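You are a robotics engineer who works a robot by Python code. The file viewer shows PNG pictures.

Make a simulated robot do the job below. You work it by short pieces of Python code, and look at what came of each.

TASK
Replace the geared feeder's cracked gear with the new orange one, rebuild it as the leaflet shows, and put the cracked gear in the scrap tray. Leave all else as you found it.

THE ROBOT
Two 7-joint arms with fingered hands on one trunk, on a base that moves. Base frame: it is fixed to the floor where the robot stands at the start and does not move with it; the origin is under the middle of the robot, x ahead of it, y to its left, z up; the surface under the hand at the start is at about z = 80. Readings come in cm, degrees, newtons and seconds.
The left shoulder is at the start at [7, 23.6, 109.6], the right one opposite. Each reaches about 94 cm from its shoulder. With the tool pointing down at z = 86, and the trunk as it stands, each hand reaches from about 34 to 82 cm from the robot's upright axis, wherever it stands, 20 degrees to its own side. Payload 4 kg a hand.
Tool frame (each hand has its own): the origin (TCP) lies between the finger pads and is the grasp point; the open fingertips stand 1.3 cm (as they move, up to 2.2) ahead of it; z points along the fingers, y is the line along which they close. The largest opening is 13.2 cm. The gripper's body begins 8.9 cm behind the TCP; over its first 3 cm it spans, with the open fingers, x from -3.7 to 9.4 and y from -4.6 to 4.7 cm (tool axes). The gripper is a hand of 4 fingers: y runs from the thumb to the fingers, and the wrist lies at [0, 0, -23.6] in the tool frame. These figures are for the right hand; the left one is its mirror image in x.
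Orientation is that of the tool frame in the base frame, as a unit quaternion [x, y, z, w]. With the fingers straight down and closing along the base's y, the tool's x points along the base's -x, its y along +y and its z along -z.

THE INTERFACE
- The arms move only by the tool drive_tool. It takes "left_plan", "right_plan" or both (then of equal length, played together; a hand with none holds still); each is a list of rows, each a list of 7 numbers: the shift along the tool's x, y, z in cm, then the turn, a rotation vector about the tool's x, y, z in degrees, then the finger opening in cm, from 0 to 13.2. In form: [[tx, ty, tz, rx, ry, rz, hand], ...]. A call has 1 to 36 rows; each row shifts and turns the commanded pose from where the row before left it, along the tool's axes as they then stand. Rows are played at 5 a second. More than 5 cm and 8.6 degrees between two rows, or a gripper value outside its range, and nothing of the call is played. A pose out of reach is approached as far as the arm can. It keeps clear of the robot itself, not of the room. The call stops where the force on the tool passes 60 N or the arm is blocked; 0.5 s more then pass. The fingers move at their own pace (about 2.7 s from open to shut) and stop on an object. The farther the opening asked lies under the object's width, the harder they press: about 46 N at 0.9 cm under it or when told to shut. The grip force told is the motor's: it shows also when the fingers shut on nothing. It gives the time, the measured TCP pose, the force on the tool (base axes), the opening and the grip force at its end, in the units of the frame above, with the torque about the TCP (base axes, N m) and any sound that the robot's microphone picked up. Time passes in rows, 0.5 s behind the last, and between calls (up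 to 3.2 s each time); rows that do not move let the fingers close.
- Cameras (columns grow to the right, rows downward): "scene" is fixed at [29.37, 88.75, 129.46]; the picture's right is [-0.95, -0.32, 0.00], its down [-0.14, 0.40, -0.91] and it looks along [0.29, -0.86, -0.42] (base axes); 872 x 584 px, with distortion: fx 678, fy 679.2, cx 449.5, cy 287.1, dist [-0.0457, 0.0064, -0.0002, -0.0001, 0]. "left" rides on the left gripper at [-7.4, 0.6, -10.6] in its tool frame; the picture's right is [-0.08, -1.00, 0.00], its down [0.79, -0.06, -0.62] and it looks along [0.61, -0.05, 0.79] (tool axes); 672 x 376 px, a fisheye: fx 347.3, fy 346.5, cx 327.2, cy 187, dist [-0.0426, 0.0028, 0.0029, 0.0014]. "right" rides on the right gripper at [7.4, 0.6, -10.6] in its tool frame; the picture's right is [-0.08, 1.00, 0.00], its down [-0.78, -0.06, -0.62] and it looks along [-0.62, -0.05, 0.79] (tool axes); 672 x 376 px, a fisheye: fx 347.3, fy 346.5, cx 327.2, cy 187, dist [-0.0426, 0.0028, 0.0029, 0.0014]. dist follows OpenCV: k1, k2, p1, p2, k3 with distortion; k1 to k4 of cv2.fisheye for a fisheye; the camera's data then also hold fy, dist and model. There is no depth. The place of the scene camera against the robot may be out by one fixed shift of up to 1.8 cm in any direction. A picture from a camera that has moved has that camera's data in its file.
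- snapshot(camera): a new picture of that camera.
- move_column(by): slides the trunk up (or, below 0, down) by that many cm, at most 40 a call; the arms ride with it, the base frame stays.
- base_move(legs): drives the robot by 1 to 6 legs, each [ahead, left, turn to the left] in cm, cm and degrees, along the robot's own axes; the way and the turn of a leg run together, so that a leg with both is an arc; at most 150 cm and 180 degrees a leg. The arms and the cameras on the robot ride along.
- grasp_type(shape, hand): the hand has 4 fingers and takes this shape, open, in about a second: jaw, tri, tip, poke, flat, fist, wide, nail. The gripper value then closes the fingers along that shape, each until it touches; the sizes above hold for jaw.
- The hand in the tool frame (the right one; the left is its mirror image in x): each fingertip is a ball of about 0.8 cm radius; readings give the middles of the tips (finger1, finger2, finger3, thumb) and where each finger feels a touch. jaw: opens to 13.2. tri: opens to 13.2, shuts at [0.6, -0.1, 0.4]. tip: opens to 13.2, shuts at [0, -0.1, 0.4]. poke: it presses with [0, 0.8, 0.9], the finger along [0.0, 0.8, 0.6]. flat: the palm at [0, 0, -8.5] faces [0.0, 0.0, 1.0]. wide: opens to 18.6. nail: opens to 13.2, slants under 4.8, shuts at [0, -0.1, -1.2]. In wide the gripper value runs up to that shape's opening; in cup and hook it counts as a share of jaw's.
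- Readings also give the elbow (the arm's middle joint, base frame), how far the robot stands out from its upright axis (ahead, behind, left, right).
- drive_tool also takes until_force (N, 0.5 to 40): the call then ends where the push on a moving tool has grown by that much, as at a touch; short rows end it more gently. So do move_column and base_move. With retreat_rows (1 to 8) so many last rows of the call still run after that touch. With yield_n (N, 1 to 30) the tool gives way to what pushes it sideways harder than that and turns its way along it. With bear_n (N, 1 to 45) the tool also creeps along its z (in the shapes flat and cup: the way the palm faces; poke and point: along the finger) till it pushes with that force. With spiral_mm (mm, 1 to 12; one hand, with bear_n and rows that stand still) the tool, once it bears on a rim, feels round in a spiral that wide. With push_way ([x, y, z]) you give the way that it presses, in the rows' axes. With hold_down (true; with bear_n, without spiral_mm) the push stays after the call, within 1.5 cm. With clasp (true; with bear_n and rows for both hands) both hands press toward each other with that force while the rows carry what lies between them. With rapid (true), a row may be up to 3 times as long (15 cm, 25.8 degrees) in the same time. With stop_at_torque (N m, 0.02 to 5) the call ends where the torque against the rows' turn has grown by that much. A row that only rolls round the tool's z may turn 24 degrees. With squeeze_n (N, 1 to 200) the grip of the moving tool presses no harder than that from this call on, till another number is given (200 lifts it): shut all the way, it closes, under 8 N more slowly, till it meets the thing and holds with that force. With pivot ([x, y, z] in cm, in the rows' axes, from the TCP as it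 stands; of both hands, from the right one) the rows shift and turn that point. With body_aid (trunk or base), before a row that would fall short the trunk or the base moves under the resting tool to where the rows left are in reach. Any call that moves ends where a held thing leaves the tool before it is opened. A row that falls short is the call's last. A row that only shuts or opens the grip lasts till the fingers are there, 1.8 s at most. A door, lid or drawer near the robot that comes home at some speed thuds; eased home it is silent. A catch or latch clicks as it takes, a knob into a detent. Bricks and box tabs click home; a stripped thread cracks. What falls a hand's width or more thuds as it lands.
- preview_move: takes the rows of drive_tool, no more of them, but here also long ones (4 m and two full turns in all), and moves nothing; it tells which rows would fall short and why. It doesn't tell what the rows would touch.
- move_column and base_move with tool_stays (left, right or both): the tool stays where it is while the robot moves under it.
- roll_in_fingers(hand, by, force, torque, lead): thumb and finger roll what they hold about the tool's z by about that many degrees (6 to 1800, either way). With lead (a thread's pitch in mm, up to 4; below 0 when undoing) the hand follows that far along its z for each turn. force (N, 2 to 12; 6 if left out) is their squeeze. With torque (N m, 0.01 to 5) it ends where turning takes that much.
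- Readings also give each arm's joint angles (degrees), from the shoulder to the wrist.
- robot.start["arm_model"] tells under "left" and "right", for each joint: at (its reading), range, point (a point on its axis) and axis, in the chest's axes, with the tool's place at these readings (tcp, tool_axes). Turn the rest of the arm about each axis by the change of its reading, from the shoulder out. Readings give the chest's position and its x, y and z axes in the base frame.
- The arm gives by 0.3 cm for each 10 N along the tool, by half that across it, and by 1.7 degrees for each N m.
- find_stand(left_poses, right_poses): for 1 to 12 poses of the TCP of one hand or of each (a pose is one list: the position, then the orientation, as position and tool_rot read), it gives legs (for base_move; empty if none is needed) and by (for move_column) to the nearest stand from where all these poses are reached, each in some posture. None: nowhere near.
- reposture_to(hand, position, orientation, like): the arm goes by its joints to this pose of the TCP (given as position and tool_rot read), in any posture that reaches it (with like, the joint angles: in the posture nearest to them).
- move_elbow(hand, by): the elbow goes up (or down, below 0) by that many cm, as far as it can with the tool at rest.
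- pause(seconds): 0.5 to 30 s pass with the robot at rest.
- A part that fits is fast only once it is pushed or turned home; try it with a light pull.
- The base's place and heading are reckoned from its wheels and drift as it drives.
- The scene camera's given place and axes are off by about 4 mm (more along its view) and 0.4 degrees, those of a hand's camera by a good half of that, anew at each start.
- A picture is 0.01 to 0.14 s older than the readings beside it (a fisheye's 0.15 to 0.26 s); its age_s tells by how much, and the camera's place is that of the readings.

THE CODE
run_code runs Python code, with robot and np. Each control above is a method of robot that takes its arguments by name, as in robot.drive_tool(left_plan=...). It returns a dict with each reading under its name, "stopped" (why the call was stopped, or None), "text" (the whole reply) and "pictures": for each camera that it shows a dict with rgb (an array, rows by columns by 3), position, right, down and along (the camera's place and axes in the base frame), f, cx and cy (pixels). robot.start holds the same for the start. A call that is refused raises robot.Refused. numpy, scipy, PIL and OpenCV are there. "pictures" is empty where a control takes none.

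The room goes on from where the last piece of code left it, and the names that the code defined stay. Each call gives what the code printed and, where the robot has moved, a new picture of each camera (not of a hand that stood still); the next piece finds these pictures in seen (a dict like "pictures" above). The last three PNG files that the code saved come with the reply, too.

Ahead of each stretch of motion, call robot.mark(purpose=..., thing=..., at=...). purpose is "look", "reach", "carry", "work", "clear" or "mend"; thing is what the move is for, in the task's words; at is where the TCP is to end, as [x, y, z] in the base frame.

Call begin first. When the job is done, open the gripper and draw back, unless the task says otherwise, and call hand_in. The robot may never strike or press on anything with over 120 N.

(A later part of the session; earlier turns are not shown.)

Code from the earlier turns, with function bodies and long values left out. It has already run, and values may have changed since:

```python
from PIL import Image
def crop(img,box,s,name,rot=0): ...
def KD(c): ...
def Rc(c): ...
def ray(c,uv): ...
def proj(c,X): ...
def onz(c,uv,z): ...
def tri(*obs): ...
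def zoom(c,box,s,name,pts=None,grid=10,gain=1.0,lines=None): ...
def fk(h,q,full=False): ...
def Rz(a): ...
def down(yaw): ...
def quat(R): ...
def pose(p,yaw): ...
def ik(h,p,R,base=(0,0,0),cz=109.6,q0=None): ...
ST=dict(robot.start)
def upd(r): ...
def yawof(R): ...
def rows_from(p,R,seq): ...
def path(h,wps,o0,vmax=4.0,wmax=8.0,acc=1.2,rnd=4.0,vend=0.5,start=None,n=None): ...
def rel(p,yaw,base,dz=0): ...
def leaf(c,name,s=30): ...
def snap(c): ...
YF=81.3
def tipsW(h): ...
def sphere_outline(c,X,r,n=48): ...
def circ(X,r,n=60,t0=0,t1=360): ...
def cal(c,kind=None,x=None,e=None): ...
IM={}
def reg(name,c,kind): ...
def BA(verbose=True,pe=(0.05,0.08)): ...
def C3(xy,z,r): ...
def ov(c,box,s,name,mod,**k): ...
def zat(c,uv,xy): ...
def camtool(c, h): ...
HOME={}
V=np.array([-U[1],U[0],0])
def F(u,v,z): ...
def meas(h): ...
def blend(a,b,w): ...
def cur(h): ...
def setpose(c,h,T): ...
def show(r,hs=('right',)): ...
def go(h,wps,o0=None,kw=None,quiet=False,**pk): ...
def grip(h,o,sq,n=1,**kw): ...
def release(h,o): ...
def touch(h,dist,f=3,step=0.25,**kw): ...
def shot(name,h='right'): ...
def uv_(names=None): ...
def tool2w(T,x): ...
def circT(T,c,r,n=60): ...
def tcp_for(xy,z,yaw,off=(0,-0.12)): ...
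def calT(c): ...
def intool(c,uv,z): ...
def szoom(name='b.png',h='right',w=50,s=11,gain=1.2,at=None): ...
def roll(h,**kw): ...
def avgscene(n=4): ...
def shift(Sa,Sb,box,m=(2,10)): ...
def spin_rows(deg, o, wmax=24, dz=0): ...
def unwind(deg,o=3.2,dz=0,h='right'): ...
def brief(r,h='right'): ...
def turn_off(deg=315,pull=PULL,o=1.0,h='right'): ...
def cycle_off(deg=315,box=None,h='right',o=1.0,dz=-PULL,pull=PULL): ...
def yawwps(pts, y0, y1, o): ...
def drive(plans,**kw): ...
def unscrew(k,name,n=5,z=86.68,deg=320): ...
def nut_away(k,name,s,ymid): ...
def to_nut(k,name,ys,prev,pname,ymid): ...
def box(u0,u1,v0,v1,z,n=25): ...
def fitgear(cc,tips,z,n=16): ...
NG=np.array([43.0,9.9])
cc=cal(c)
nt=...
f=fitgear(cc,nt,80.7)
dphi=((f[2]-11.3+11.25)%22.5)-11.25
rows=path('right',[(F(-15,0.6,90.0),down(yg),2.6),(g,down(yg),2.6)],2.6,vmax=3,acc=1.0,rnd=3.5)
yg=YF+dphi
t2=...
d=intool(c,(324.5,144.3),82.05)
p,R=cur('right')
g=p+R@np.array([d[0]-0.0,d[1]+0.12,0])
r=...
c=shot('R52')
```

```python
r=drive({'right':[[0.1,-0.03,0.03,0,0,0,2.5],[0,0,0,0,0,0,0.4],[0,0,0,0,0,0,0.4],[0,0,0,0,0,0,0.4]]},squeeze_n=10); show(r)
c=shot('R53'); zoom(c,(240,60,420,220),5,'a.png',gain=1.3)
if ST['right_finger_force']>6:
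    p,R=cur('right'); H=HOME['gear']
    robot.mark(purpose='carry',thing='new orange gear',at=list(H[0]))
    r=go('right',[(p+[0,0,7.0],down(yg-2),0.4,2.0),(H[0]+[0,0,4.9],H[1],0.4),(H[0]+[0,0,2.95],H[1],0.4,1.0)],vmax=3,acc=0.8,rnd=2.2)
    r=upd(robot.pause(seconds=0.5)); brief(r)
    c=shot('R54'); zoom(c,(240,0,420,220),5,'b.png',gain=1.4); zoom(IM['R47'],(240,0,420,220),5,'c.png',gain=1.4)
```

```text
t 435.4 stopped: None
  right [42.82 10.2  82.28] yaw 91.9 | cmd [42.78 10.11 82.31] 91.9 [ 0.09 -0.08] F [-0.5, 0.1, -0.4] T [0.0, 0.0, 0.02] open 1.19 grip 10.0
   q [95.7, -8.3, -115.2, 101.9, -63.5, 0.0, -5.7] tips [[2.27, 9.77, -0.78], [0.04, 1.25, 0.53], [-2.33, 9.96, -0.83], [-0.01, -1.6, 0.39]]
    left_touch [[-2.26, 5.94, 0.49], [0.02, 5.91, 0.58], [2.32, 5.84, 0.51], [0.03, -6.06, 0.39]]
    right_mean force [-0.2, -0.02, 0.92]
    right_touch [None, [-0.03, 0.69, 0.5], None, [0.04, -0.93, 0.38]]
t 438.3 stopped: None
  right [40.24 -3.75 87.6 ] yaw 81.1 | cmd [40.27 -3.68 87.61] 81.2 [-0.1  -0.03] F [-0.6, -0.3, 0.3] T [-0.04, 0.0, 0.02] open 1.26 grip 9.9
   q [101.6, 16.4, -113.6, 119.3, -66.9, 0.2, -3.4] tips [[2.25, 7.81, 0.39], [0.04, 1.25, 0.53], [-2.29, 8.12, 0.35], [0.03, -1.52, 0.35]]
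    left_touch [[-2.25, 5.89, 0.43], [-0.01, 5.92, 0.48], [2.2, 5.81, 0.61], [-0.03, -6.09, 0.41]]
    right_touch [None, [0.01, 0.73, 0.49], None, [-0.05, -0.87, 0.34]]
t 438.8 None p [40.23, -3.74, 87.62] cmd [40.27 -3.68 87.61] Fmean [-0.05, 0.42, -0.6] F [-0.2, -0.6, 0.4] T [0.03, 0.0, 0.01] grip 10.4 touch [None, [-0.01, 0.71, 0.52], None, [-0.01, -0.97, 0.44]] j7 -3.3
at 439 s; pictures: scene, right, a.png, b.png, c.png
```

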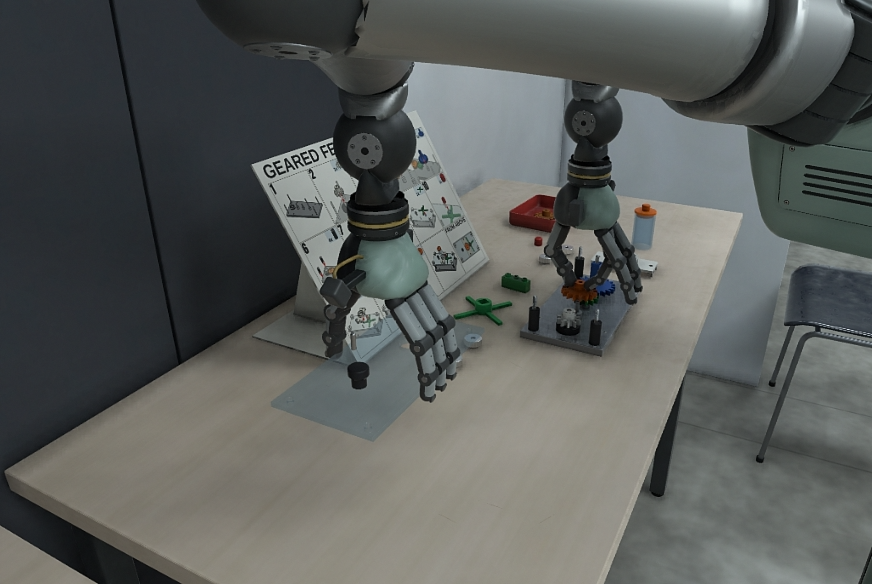

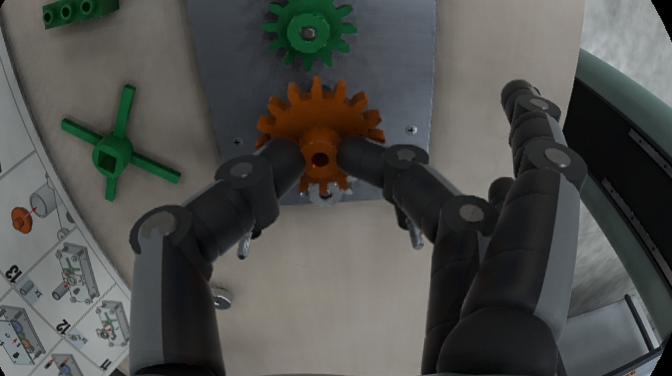

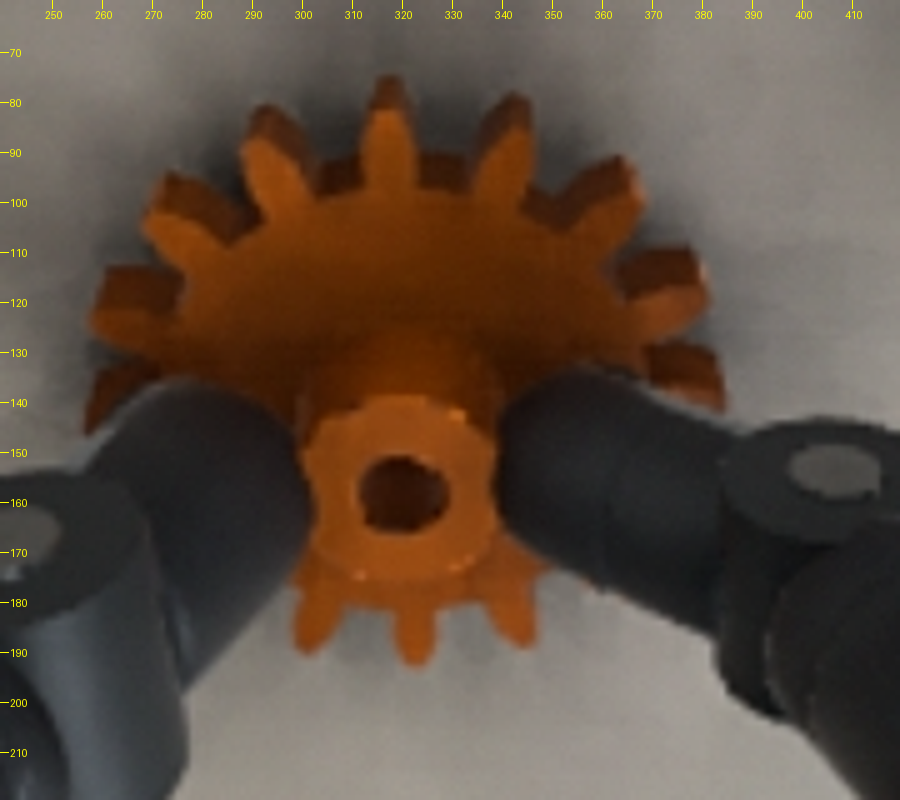

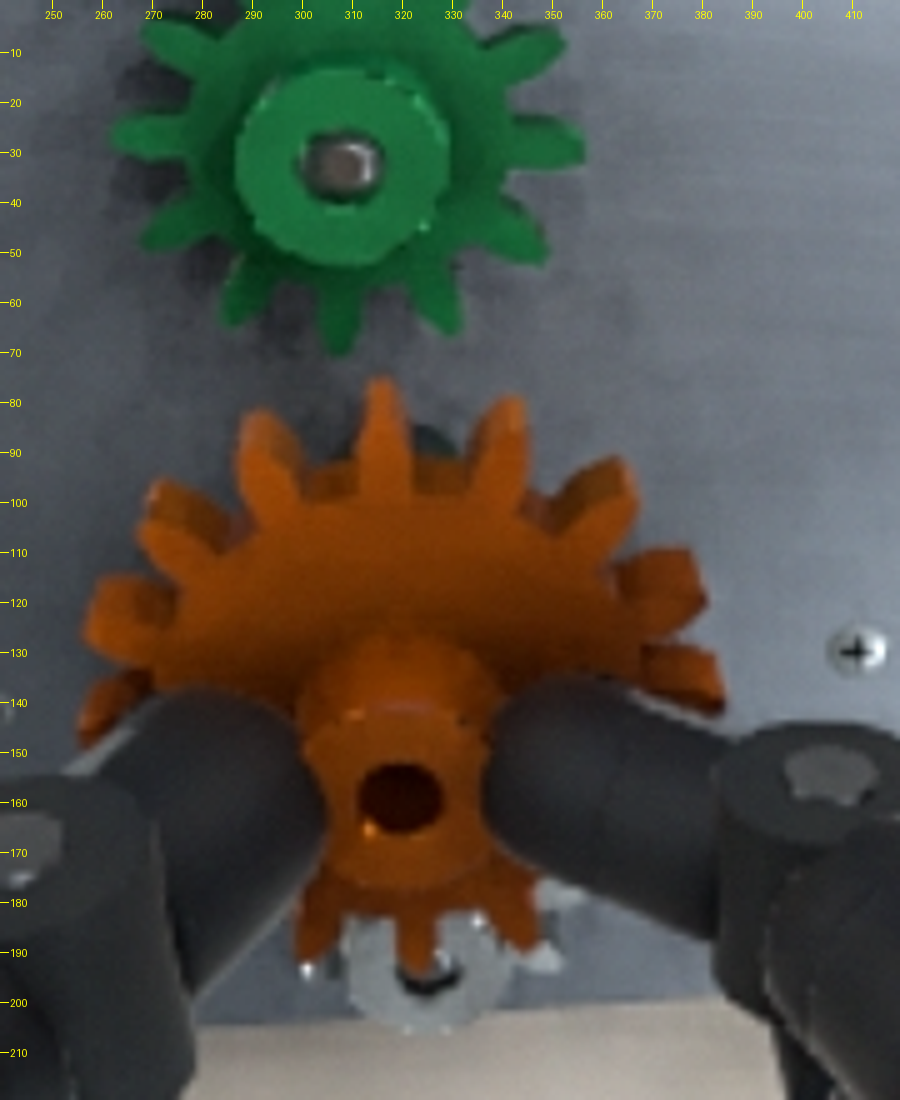

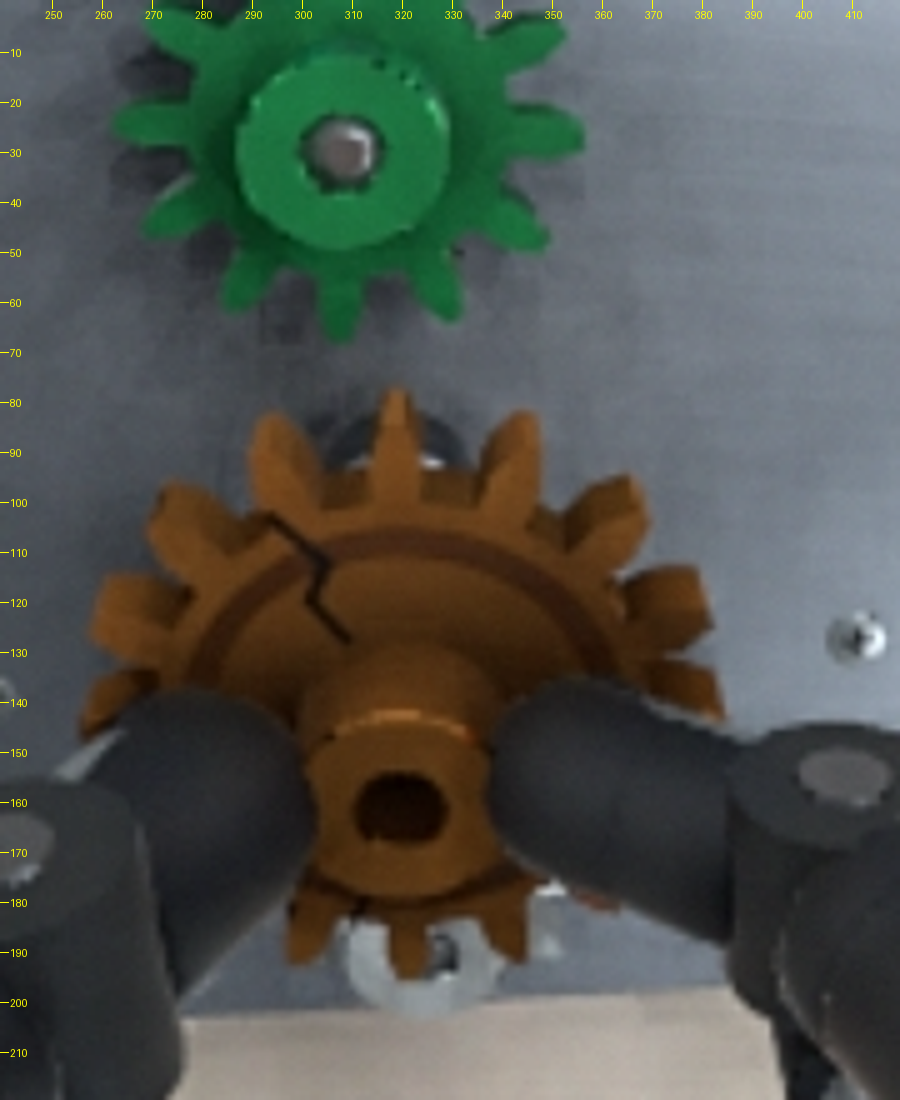

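```python
c=IM['R54']; zoom(c,(245,65,395,215),7,'a.png',gain=1.8)
T=c['tool']
def rel(c,ga,pa,z=84.47):
    a=intool(c,ga,z); b=intool(c,pa,z); return a,b,a+(b-a)*4.23/8.16,np.linalg.norm(a-b)
print('now',rel(c,(308,32.6),(324.8,194.3)))
print('R46',rel(IM['R46'],(306.5,50),(326.2,232.3)), 'axle',intool(IM['R46'],(318.5,157.5),84.42),'hub',intool(IM['R46'],(319.3,160.2),84.47))
print('R44',rel(IM['R44'],(308,33),(323.3,184.4)), intool(IM['R44'],(317.5,118.7),84.47))
t3=np.array([(315.7,82),(341,85),(366,99.5),(380.8,119.3),(384,142.5),(345.5,189.8),(323,193.5),(300.5,191.8),(255.6,148),(256.3,126),(267.3,106),(288,89)])
for dz in (1.4,1.5,1.6):
    f=fitgear(calT(c),t3,T[0][2]-dz); print(dz,(np.r_[f[0],0]-T[0])@T[1],f[1:])
for dz in (0.1,0.2,0.3): print(dz,intool(c,(319.5,159),T[0][2]-dz))
```

```text
now (array([ 4.19, -0.26,  3.11]), array([-4.12, -0.22,  3.11]), array([-0.12, -0.24,  3.11]), np.float64(8.31110939696719))
R46 (array([ 4.22, -0.15,  0.21]), array([-3.95, -0.12,  0.2 ]), array([-0.02, -0.14,  0.21]), np.float64(8.177279640936192)) axle [ 0.01 -0.12  0.26] hub [-0.08 -0.1   0.21]
R44 (array([ 3.95, -0.33,  4.12]), array([-4.25, -0.32,  4.12]), array([-0.3 , -0.32,  4.12]), np.float64(8.204851890430685)) [-0.28 -0.28  4.12]
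1.4 [-0.08 -0.39 87.58] (np.float64(2.6547969803235776), np.float64(-9.811594147993642), np.float64(0.03135166426092839))
1.5 [-0.14 -0.39 87.58] (np.float64(2.676741491048614), np.float64(-9.811594148018212), np.float64(0.03161081666016363))
1.6 [-0.2  -0.4  87.58] (np.float64(2.6986860017853602), np.float64(-9.811594148020768), np.float64(0.03186996901718464))
0.1 [ 0.05 -0.08  0.1 ]
0.2 [-0.02 -0.08  0.2 ]
0.3 [-0.09 -0.09  0.3 ]
at 439 s; pictures: a.png
```

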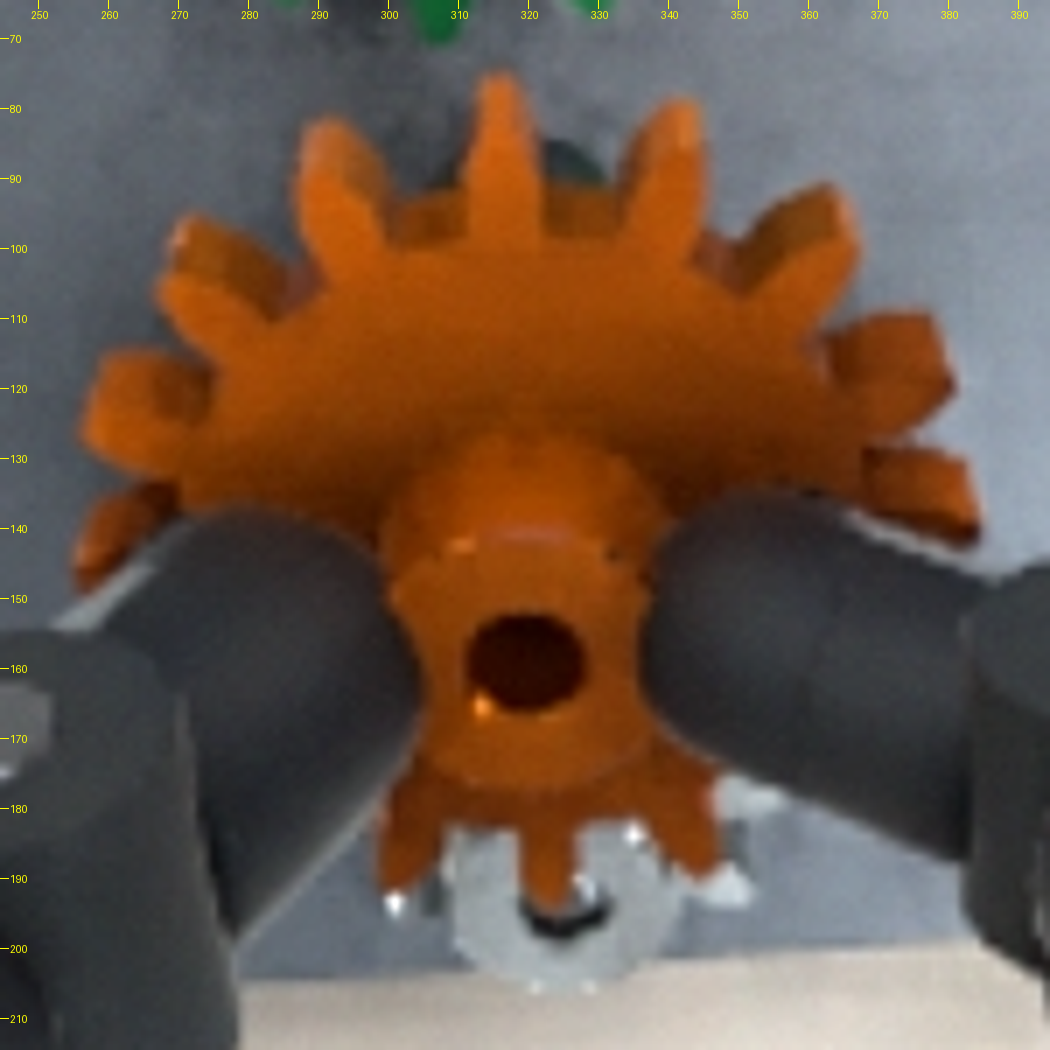

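```python
f=fitgear(calT(c),t3,T[0][2]-1.42); print((np.r_[f[0],T[0][2]-1.42]-T[0])@T[1])
p,R=cur('right'); g=p+R@np.array([-0.05,-0.14,0]); Rg=down(yawof(R)-1.3)
robot.mark(purpose='work',thing='new orange gear',at=[g[0],g[1],84.66])
seq=[(np.array([g[0],g[1],87.3]),Rg,0.4)]+[(np.array([g[0],g[1],z]),Rg,0.4) for z in np.arange(87.0,84.3,-0.25)]
r=drive({'right':rows_from(p,R,seq)},until_force=2.5); show(r)
r=upd(robot.pause(seconds=0.5)); brief(r)
c=shot('R55'); zoom(c,(240,20,420,250),4.5,'a.png',gain=1.5); szoom('b.png',w=50,s=9,at=[40.3,-3.7,84])
```

```text
[-0.05 -0.11  1.42]
t 441.4 stopped: stopped in row 11 (right hand): the force on the tool changed by as much as was asked; the commanded pose now lies on the row's line, as far along as the tool got
  right [40.46 -3.72 85.49] yaw 79.9 | cmd [40.42 -3.66 85.5 ] 79.9 [0.   0.03] F [-1.3, -0.8, 0.2] T [-0.01, 0.04, -0.01] open 1.27 grip 10.2
   q [99.0, 15.7, -115.0, 117.5, -65.9, -2.4, -3.3] tips [[2.25, 7.81, 0.39], [0.04, 1.25, 0.53], [-2.29, 8.12, 0.35], [0.03, -1.52, 0.35]]
    left_touch [[-2.22, 5.83, 0.47], [-0.05, 5.97, 0.47], [2.27, 5.87, 0.64], [-0.03, -6.09, 0.5]]
    right_touch [None, [-0.02, 0.81, 0.57], None, [0.03, -0.94, 0.44]]
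t 441.9 None p [40.46, -3.72, 85.49] cmd [40.42 -3.66 85.5 ] Fmean [-1.72, -0.5, -0.1] F [-2.2, -1.0, -0.8] T [-0.01, 0.04, -0.02] grip 10.2 touch [None, [-0.02, 0.75, 0.53], None, [0.02, -0.89, 0.43]] j7 -3.3
at 442 s; pictures: scene, right, a.png, b.png
```

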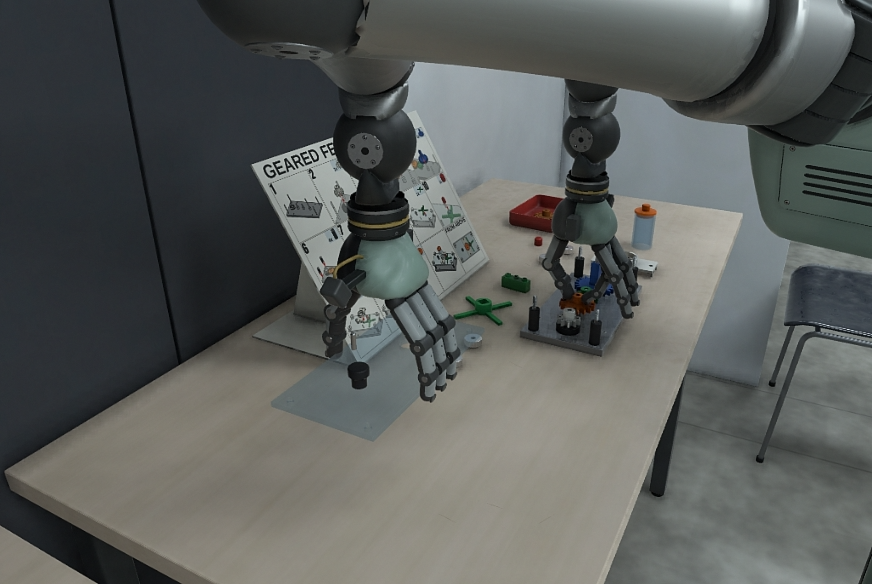

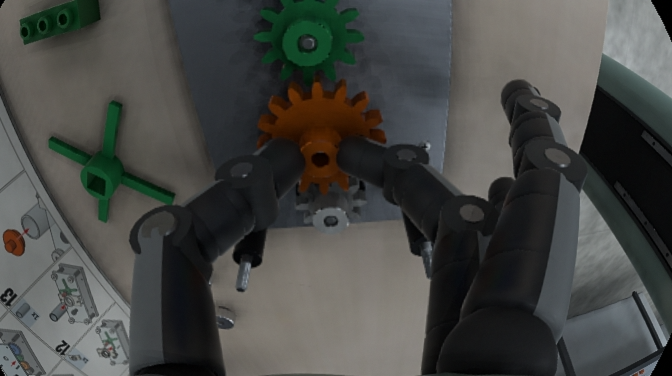

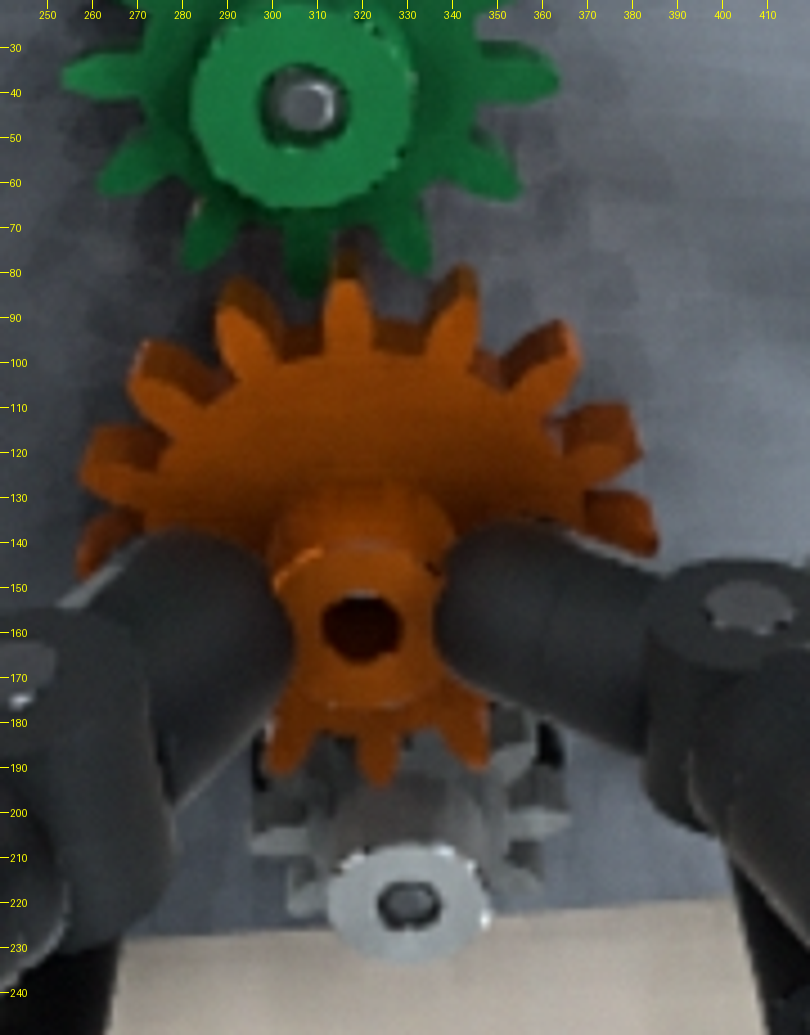

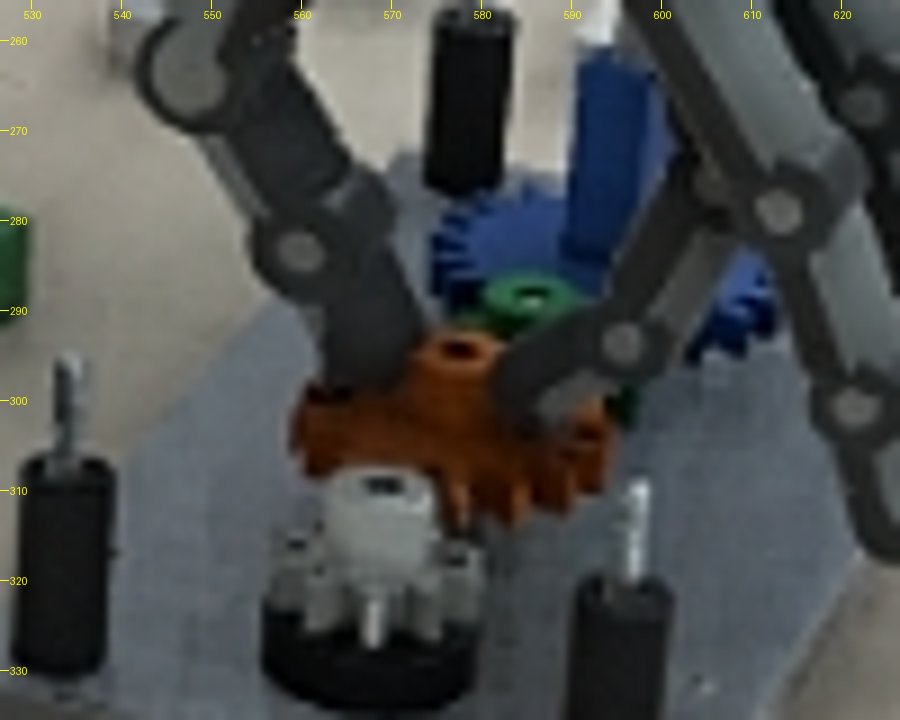

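```python
rows=[[0.02,0.09,0,0,0,1.0,0.4]]+[[0,0,0.15,0,0,0,0.4]]*8
r=drive({'right':rows},until_force=3); show(r)
r=upd(robot.pause(seconds=0.5)); brief(r)
c=shot('R56'); zoom(c,(240,20,420,250),4.5,'a.png',gain=1.5); szoom('b.png',w=50,s=9,at=[40.3,-3.7,84])
```

```text
t 443.2 stopped: stopped in row 4 (right hand): the force on the tool changed by as much as was asked; the commanded pose now lies on the row's line, as far along as the tool got
  right [40.3  -3.65 85.18] yaw 78.9 | cmd [40.33 -3.66 85.18] 78.9 [-0.03  0.07] F [-0.2, -0.6, 0.8] T [0.03, 0.0, -0.01] open 1.27 grip 10.5
   q [98.8, 15.9, -115.0, 117.5, -66.0, -2.6, -2.5] tips [[2.25, 7.81, 0.39], [0.04, 1.25, 0.53], [-2.29, 8.12, 0.35], [0.03, -1.52, 0.35]]
    left_touch [[-2.27, 5.92, 0.41], [0.02, 5.92, 0.52], [2.33, 5.92, 0.56], [-0.03, -6.08, 0.43]]
    right_touch [None, [-0.07, 0.83, 0.5], None, [-0.05, -1.07, 0.5]]
t 443.8 None p [40.26, -3.64, 85.17] cmd [40.33 -3.66 85.18] Fmean [-0.31, -1.18, 1.22] F [1.8, -1.4, 2.1] T [0.01, -0.05, 0.01] grip 9.6 touch [None, [0.05, 0.7, 0.52], None, [-0.15, -1.01, 0.54]] j7 -2.3
at 444 s; pictures: scene, a.png, b.png
```

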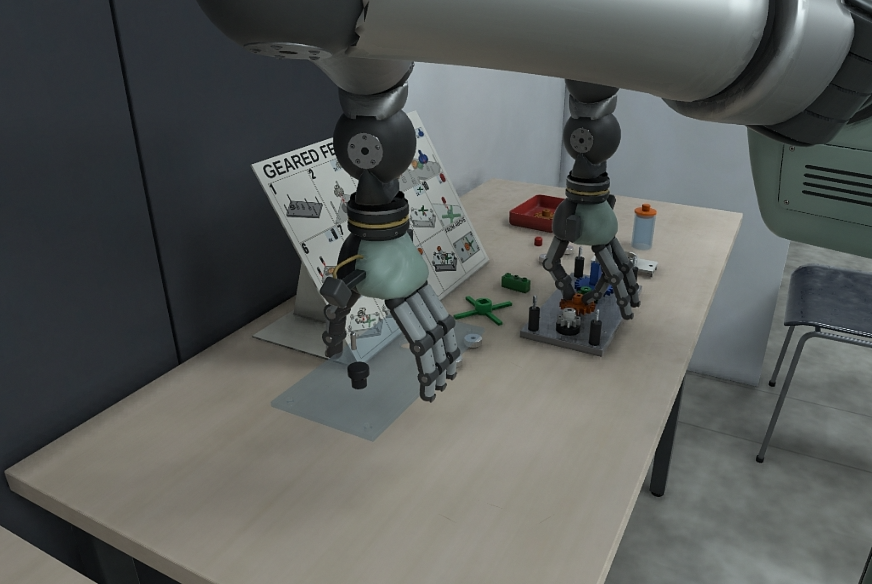

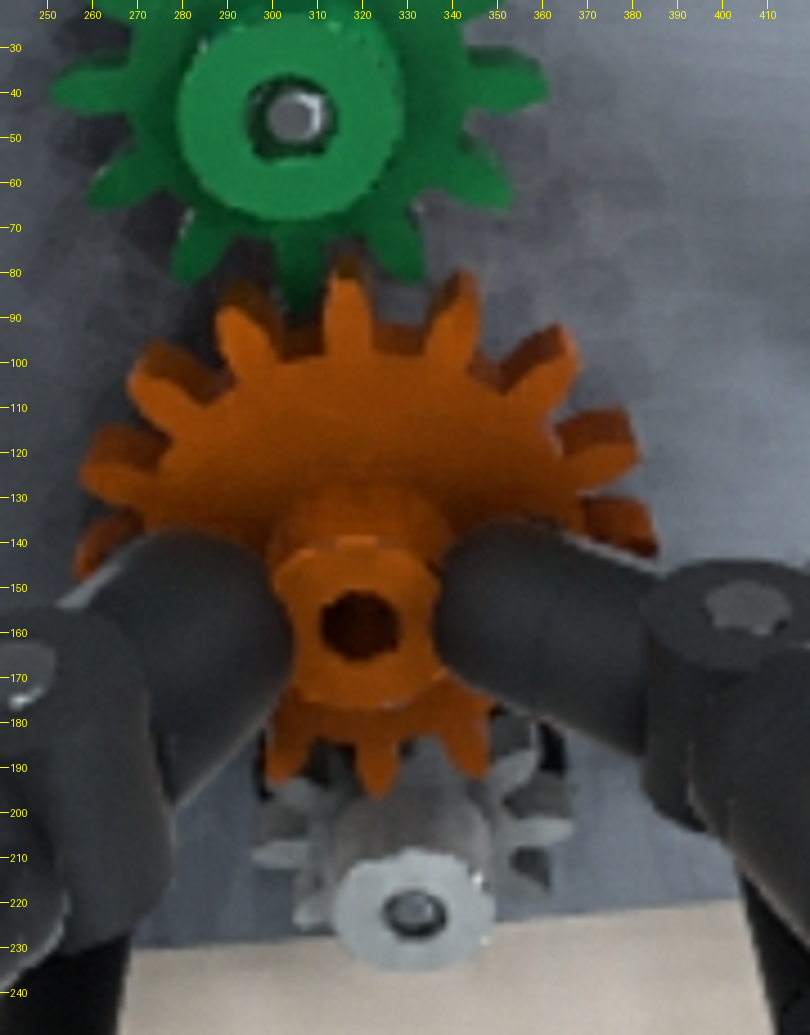

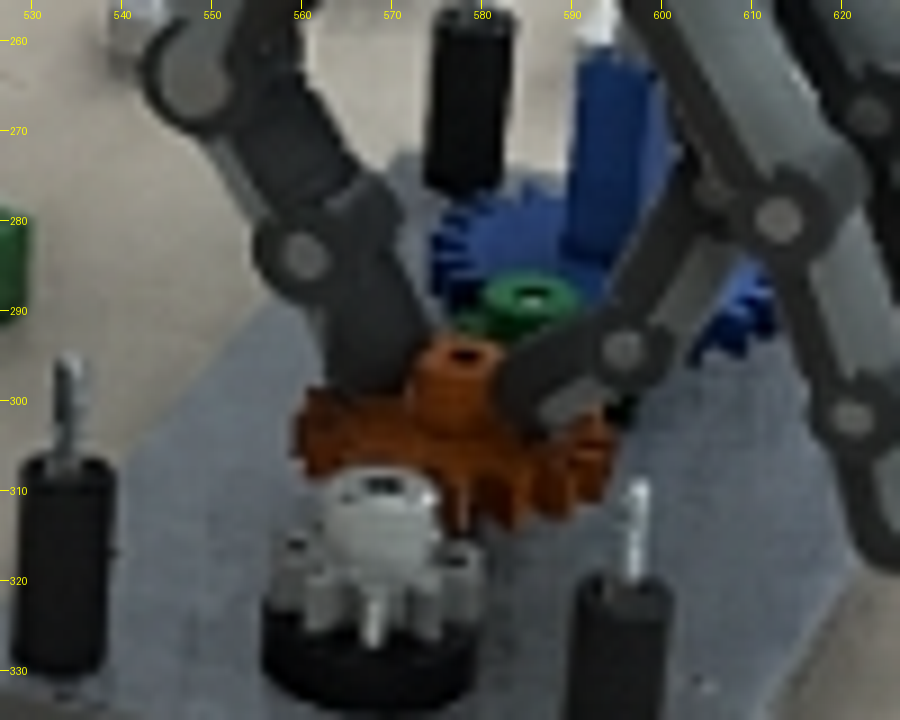

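```python
rows=[[0.03,0.0,0,0,0,-1.5,0.4],[0.0,0.0,0,0,0,-1.5,0.4]]+[[0,0,0.13,0,0,0,0.4]]*7
r=drive({'right':rows},until_force=3); show(r)
r=upd(robot.pause(seconds=0.5)); brief(r)
c=shot('R57'); zoom(c,(240,20,420,250),4.5,'a.png',gain=1.5); szoom('b.png',w=50,s=9,at=[40.3,-3.7,84])
```

```text
t 446.1 stopped: stopped in row 9 (right hand): the force on the tool changed by as much as was asked; the commanded pose now lies on the row's line, as far along as the tool got
  right [40.33 -3.66 84.69] yaw 81.8 | cmd [40.32 -3.69 84.69] 81.9 [-0.07  0.07] F [2.5, 0.6, 0.6] T [0.02, 0.0, -0.01] open 1.27 grip 10.2
   q [98.2, 15.6, -115.6, 117.2, -65.5, -3.3, -5.6] tips [[2.25, 7.81, 0.39], [0.04, 1.25, 0.53], [-2.29, 8.12, 0.35], [0.03, -1.52, 0.35]]
    left_touch [[-2.27, 5.83, 0.5], [0.05, 5.92, 0.52], [2.27, 5.96, 0.6], [-0.02, -6.13, 0.4]]
    right_touch [None, [0.03, 0.68, 0.51], None, [0.01, -0.88, 0.43]]
t 446.6 None p [40.33, -3.66, 84.69] cmd [40.32 -3.69 84.69] Fmean [1.97, 0.06, -0.25] F [2.6, -0.1, 0.1] T [0.03, -0.03, 0.05] grip 9.7 touch [None, [0.03, 0.6, 0.49], None, [0.03, -0.9, 0.36]] j7 -5.6
at 447 s; pictures: scene, right, a.png, b.png
```

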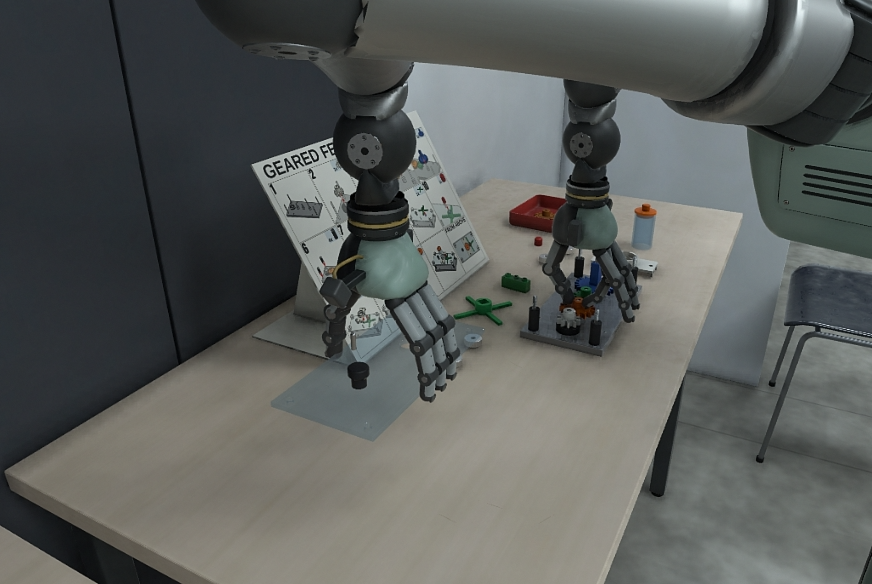

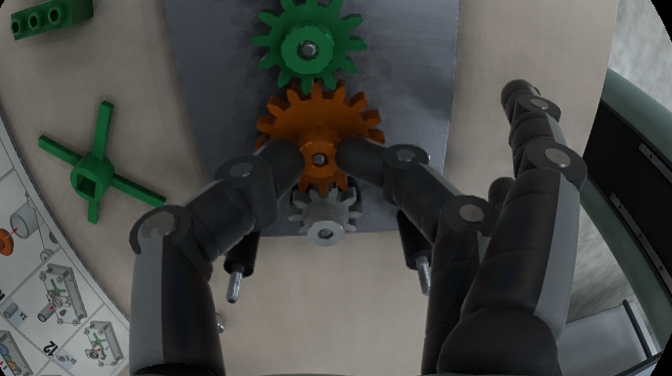

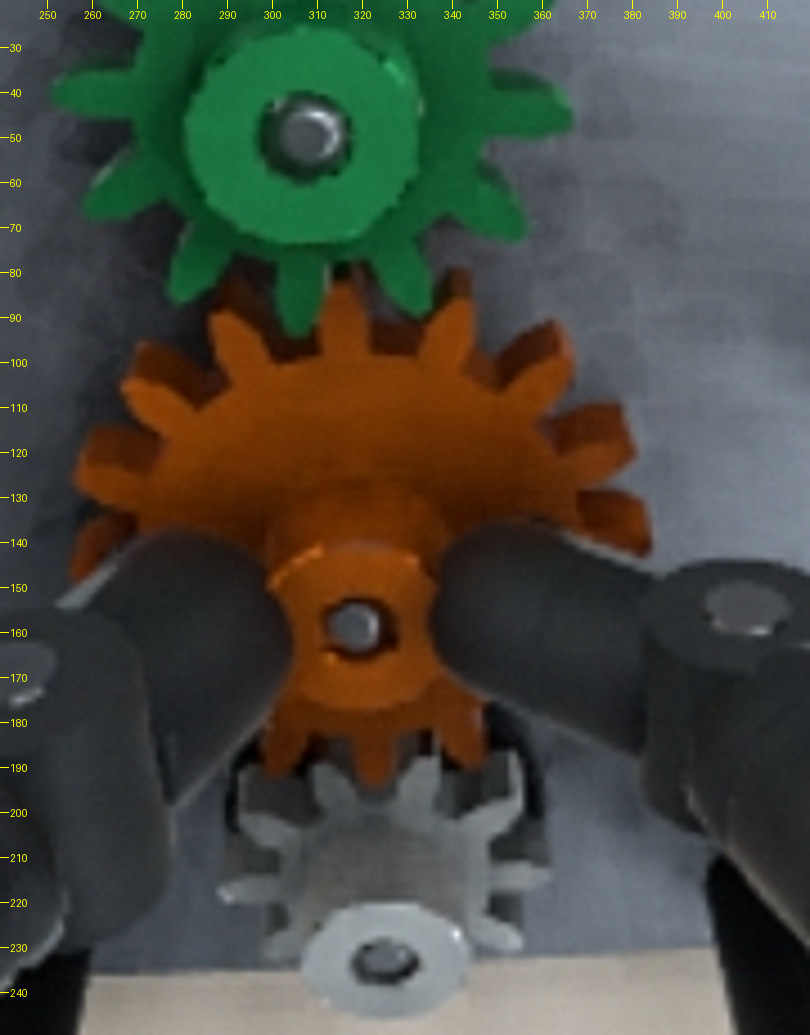

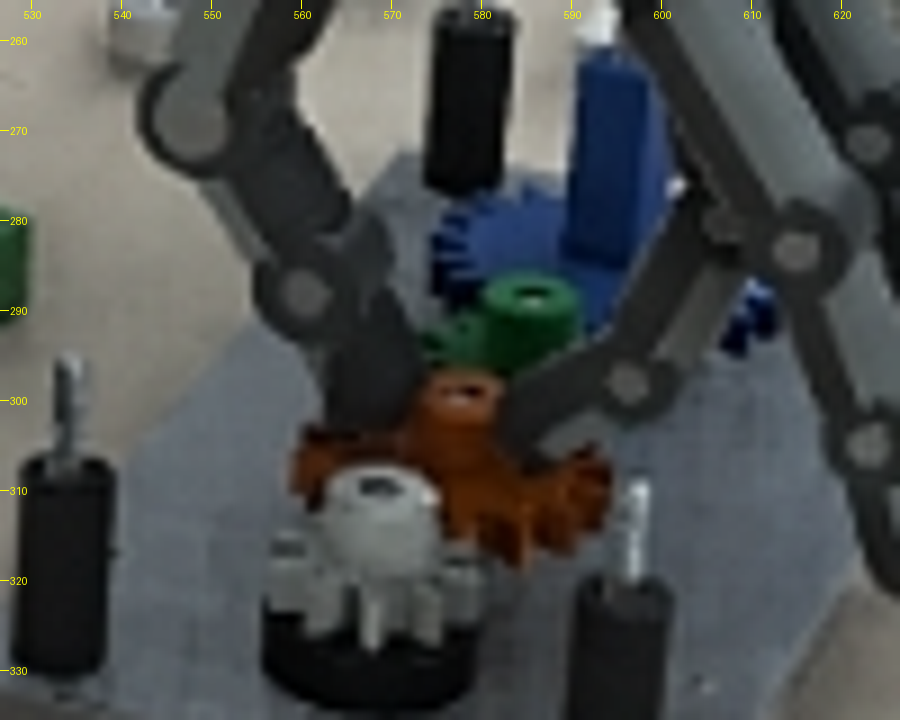

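```python
p,R=cur('right'); g=F(22,1.5,93.5)
robot.mark(purpose='clear',thing='new orange gear',at=list(g))
r=drive({'right':[[0,-0.05,0,0,0,0,2.6]]}); brief(r); c=shot('R58'); zoom(c,(240,20,420,250),4.5,'a.png',gain=1.5)
r=go('right',[(p+[0,0,7.0],down(YF),2.8),(F(6,0.5,93),down(YF),3.5),(g,down(YF),5)],vmax=3.5,acc=1.0,rnd=3)
S=avgscene(); IM['S3']=S; zoom(S,(515,245,645,385),8,'b.png',gain=1.5)
c=shot('L15','left')
for n,f in (('L13','c.png'),):
    a=np.hstack([IM['L13']['rgb'][0:376,130:540],IM['L15']['rgb'][0:376,130:540]]); Image.fromarray(a).resize((1640,752),Image.BICUBIC).save(f)
```

```text
t 448.1 None p [40.35, -3.67, 84.68] cmd [40.37 -3.69 84.69] Fmean None F [-0.5, 0.1, 0.1] T [0.03, 0.02, 0.0] grip 0.0 touch None j7 -5.7 
t 451.7 stopped: None
  right [ 37.78 -30.4   93.34] yaw 81.4 | cmd [ 37.76 -30.29  93.47] 81.3 [-0.04  0.04] F [-0.3, 0.8, -0.4] T [-0.01, -0.02, -0.04] open 4.89 grip 0.0
   q [114.8, 53.8, -121.9, 114.8, -73.7, 8.4, -46.1] tips [[2.3, 10.26, -1.24], [0.04, 3.33, 0.5], [-2.33, 9.95, -0.88], [0.01, -3.36, 0.38]]
    left_touch [[-2.33, 5.87, 0.59], [0.05, 5.94, 0.49], [2.34, 5.86, 0.6], [-0.01, -6.13, 0.38]]
at 452 s; pictures: scene, right, a.png, b.png, c.png
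```

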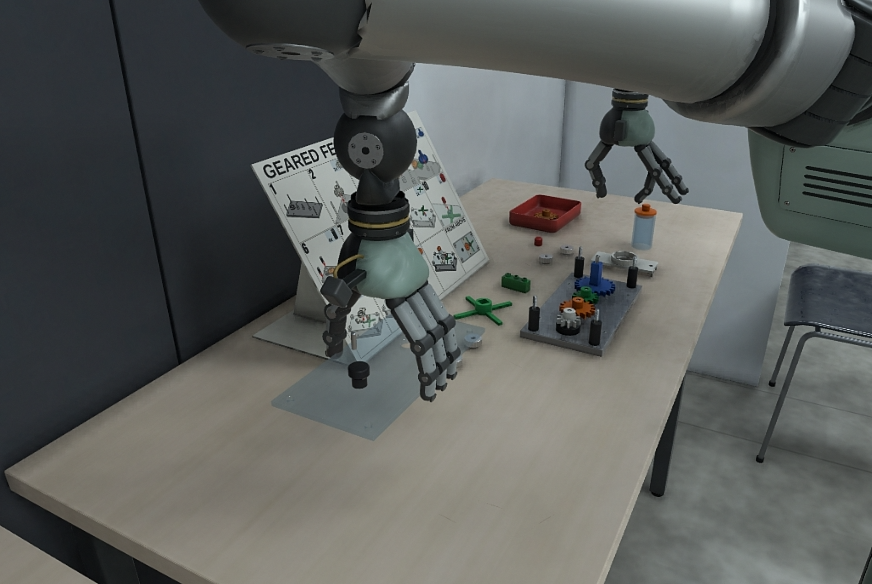

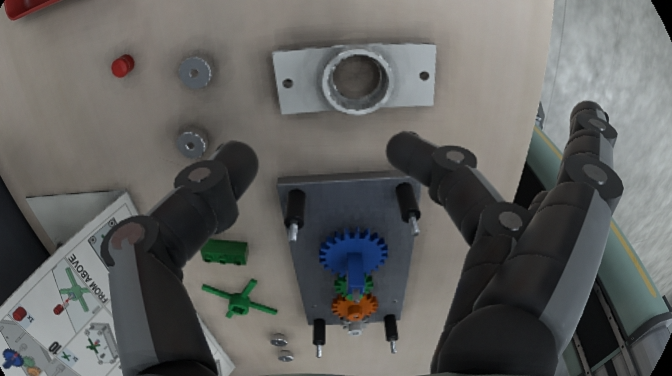

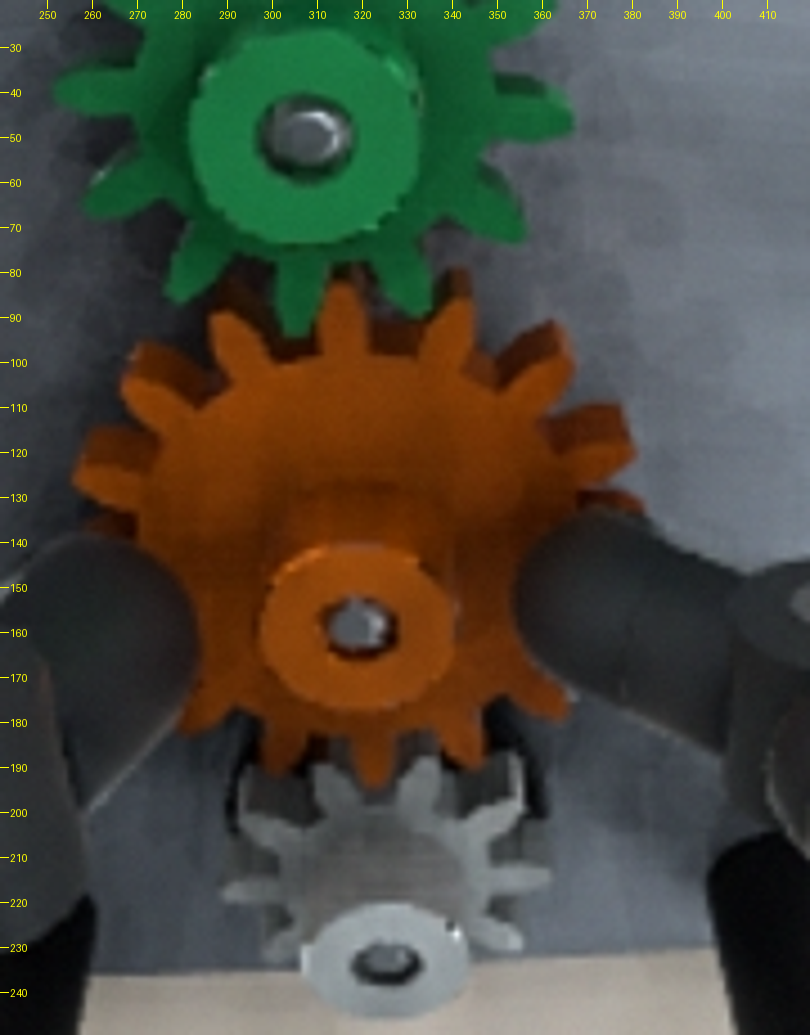

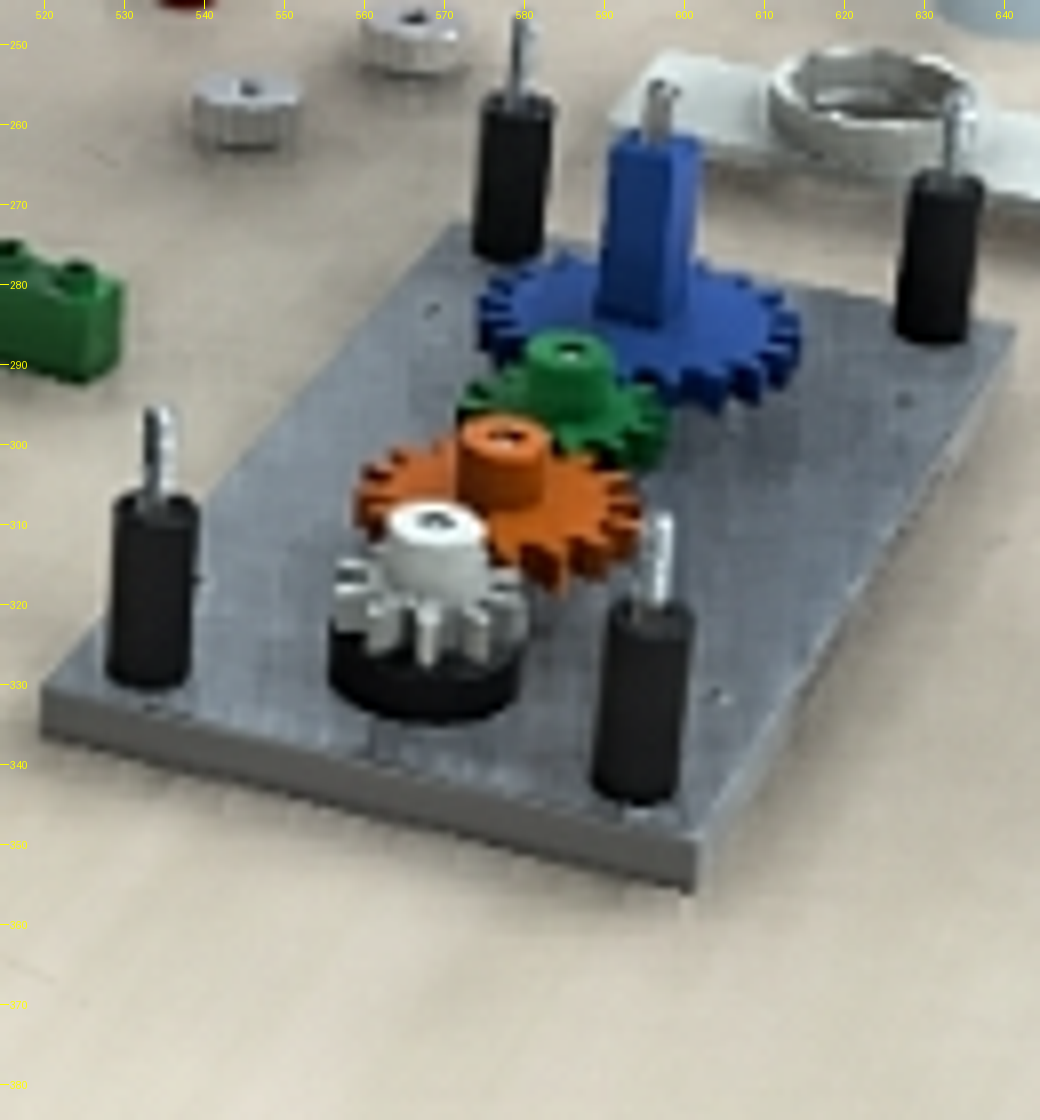

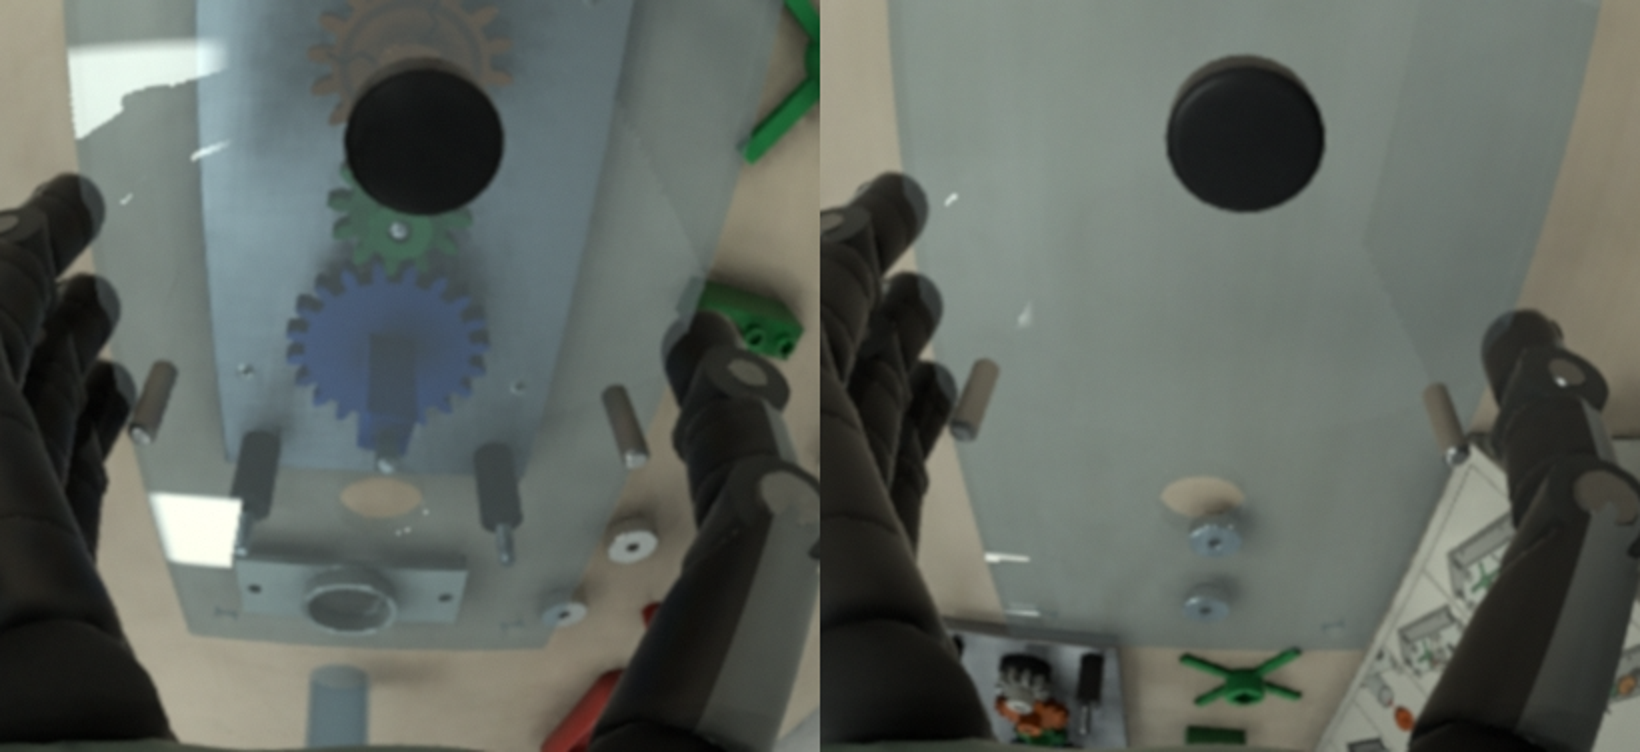

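```python
shot('R59')
Hc=HOME['cover']; RL=Hc[1]
robot.mark(purpose='carry',thing='clear cover',at=list(Hc[0]))
g=Hc[0]+np.array([0,0,4.3])+0.04*V
r=go('left',[(F(-7,0.8,91.0),RL,10.5),(g,RL,10.5)],o0=10.5,vmax=3.5,acc=0.7,rnd=4,vend=0.3)
r=upd(robot.pause(seconds=0.5)); brief(r,'left')
cL=shot('L16','left'); cR=shot('R60'); S=avgscene(); IM['S4']=S
zoom(cR,(255,170,455,376),5,'a.png',gain=1.5); zoom(S,(505,215,665,365),7,'b.png',gain=1.5); zoom(cL,(170,140,480,340),4,'c.png',gain=1.3)
```

```text
t 455.4 stopped: None
  left [39.43 -7.67 89.63] yaw 81.1 | cmd [39.62 -7.61 89.68] 81.2 [0.03 0.05] F [0.8, -0.2, -1.9] T [0.02, -0.02, -0.02] open 11.79 grip 18.2
   q [102.9, -3.9, -108.9, 101.8, -68.4, 8.4, 29.0] tips [[-2.31, 6.47, 0.67], [0.01, 6.54, 0.59], [2.32, 6.52, 0.59], [0.1, -6.83, 0.46]]
    left_touch [[-2.27, 5.96, 0.61], [0.0, 5.91, 0.52], [2.29, 5.9, 0.67], [0.02, -6.13, 0.39]]
t 455.9 None p [39.46, -7.72, 89.58] cmd [39.62 -7.61 89.68] Fmean [-0.01, 0.12, -2.28] F [-0.2, 0.6, -2.0] T [0.02, 0.01, -0.03] grip 18.5 touch [[-2.22, 5.86, 0.6], [-0.02, 5.88, 0.51], [2.33, 5.94, 0.63], [0.01, -6.01, 0.33]] j7 29.0
at 456 s; pictures: scene, left, a.png, b.png, c.png
```

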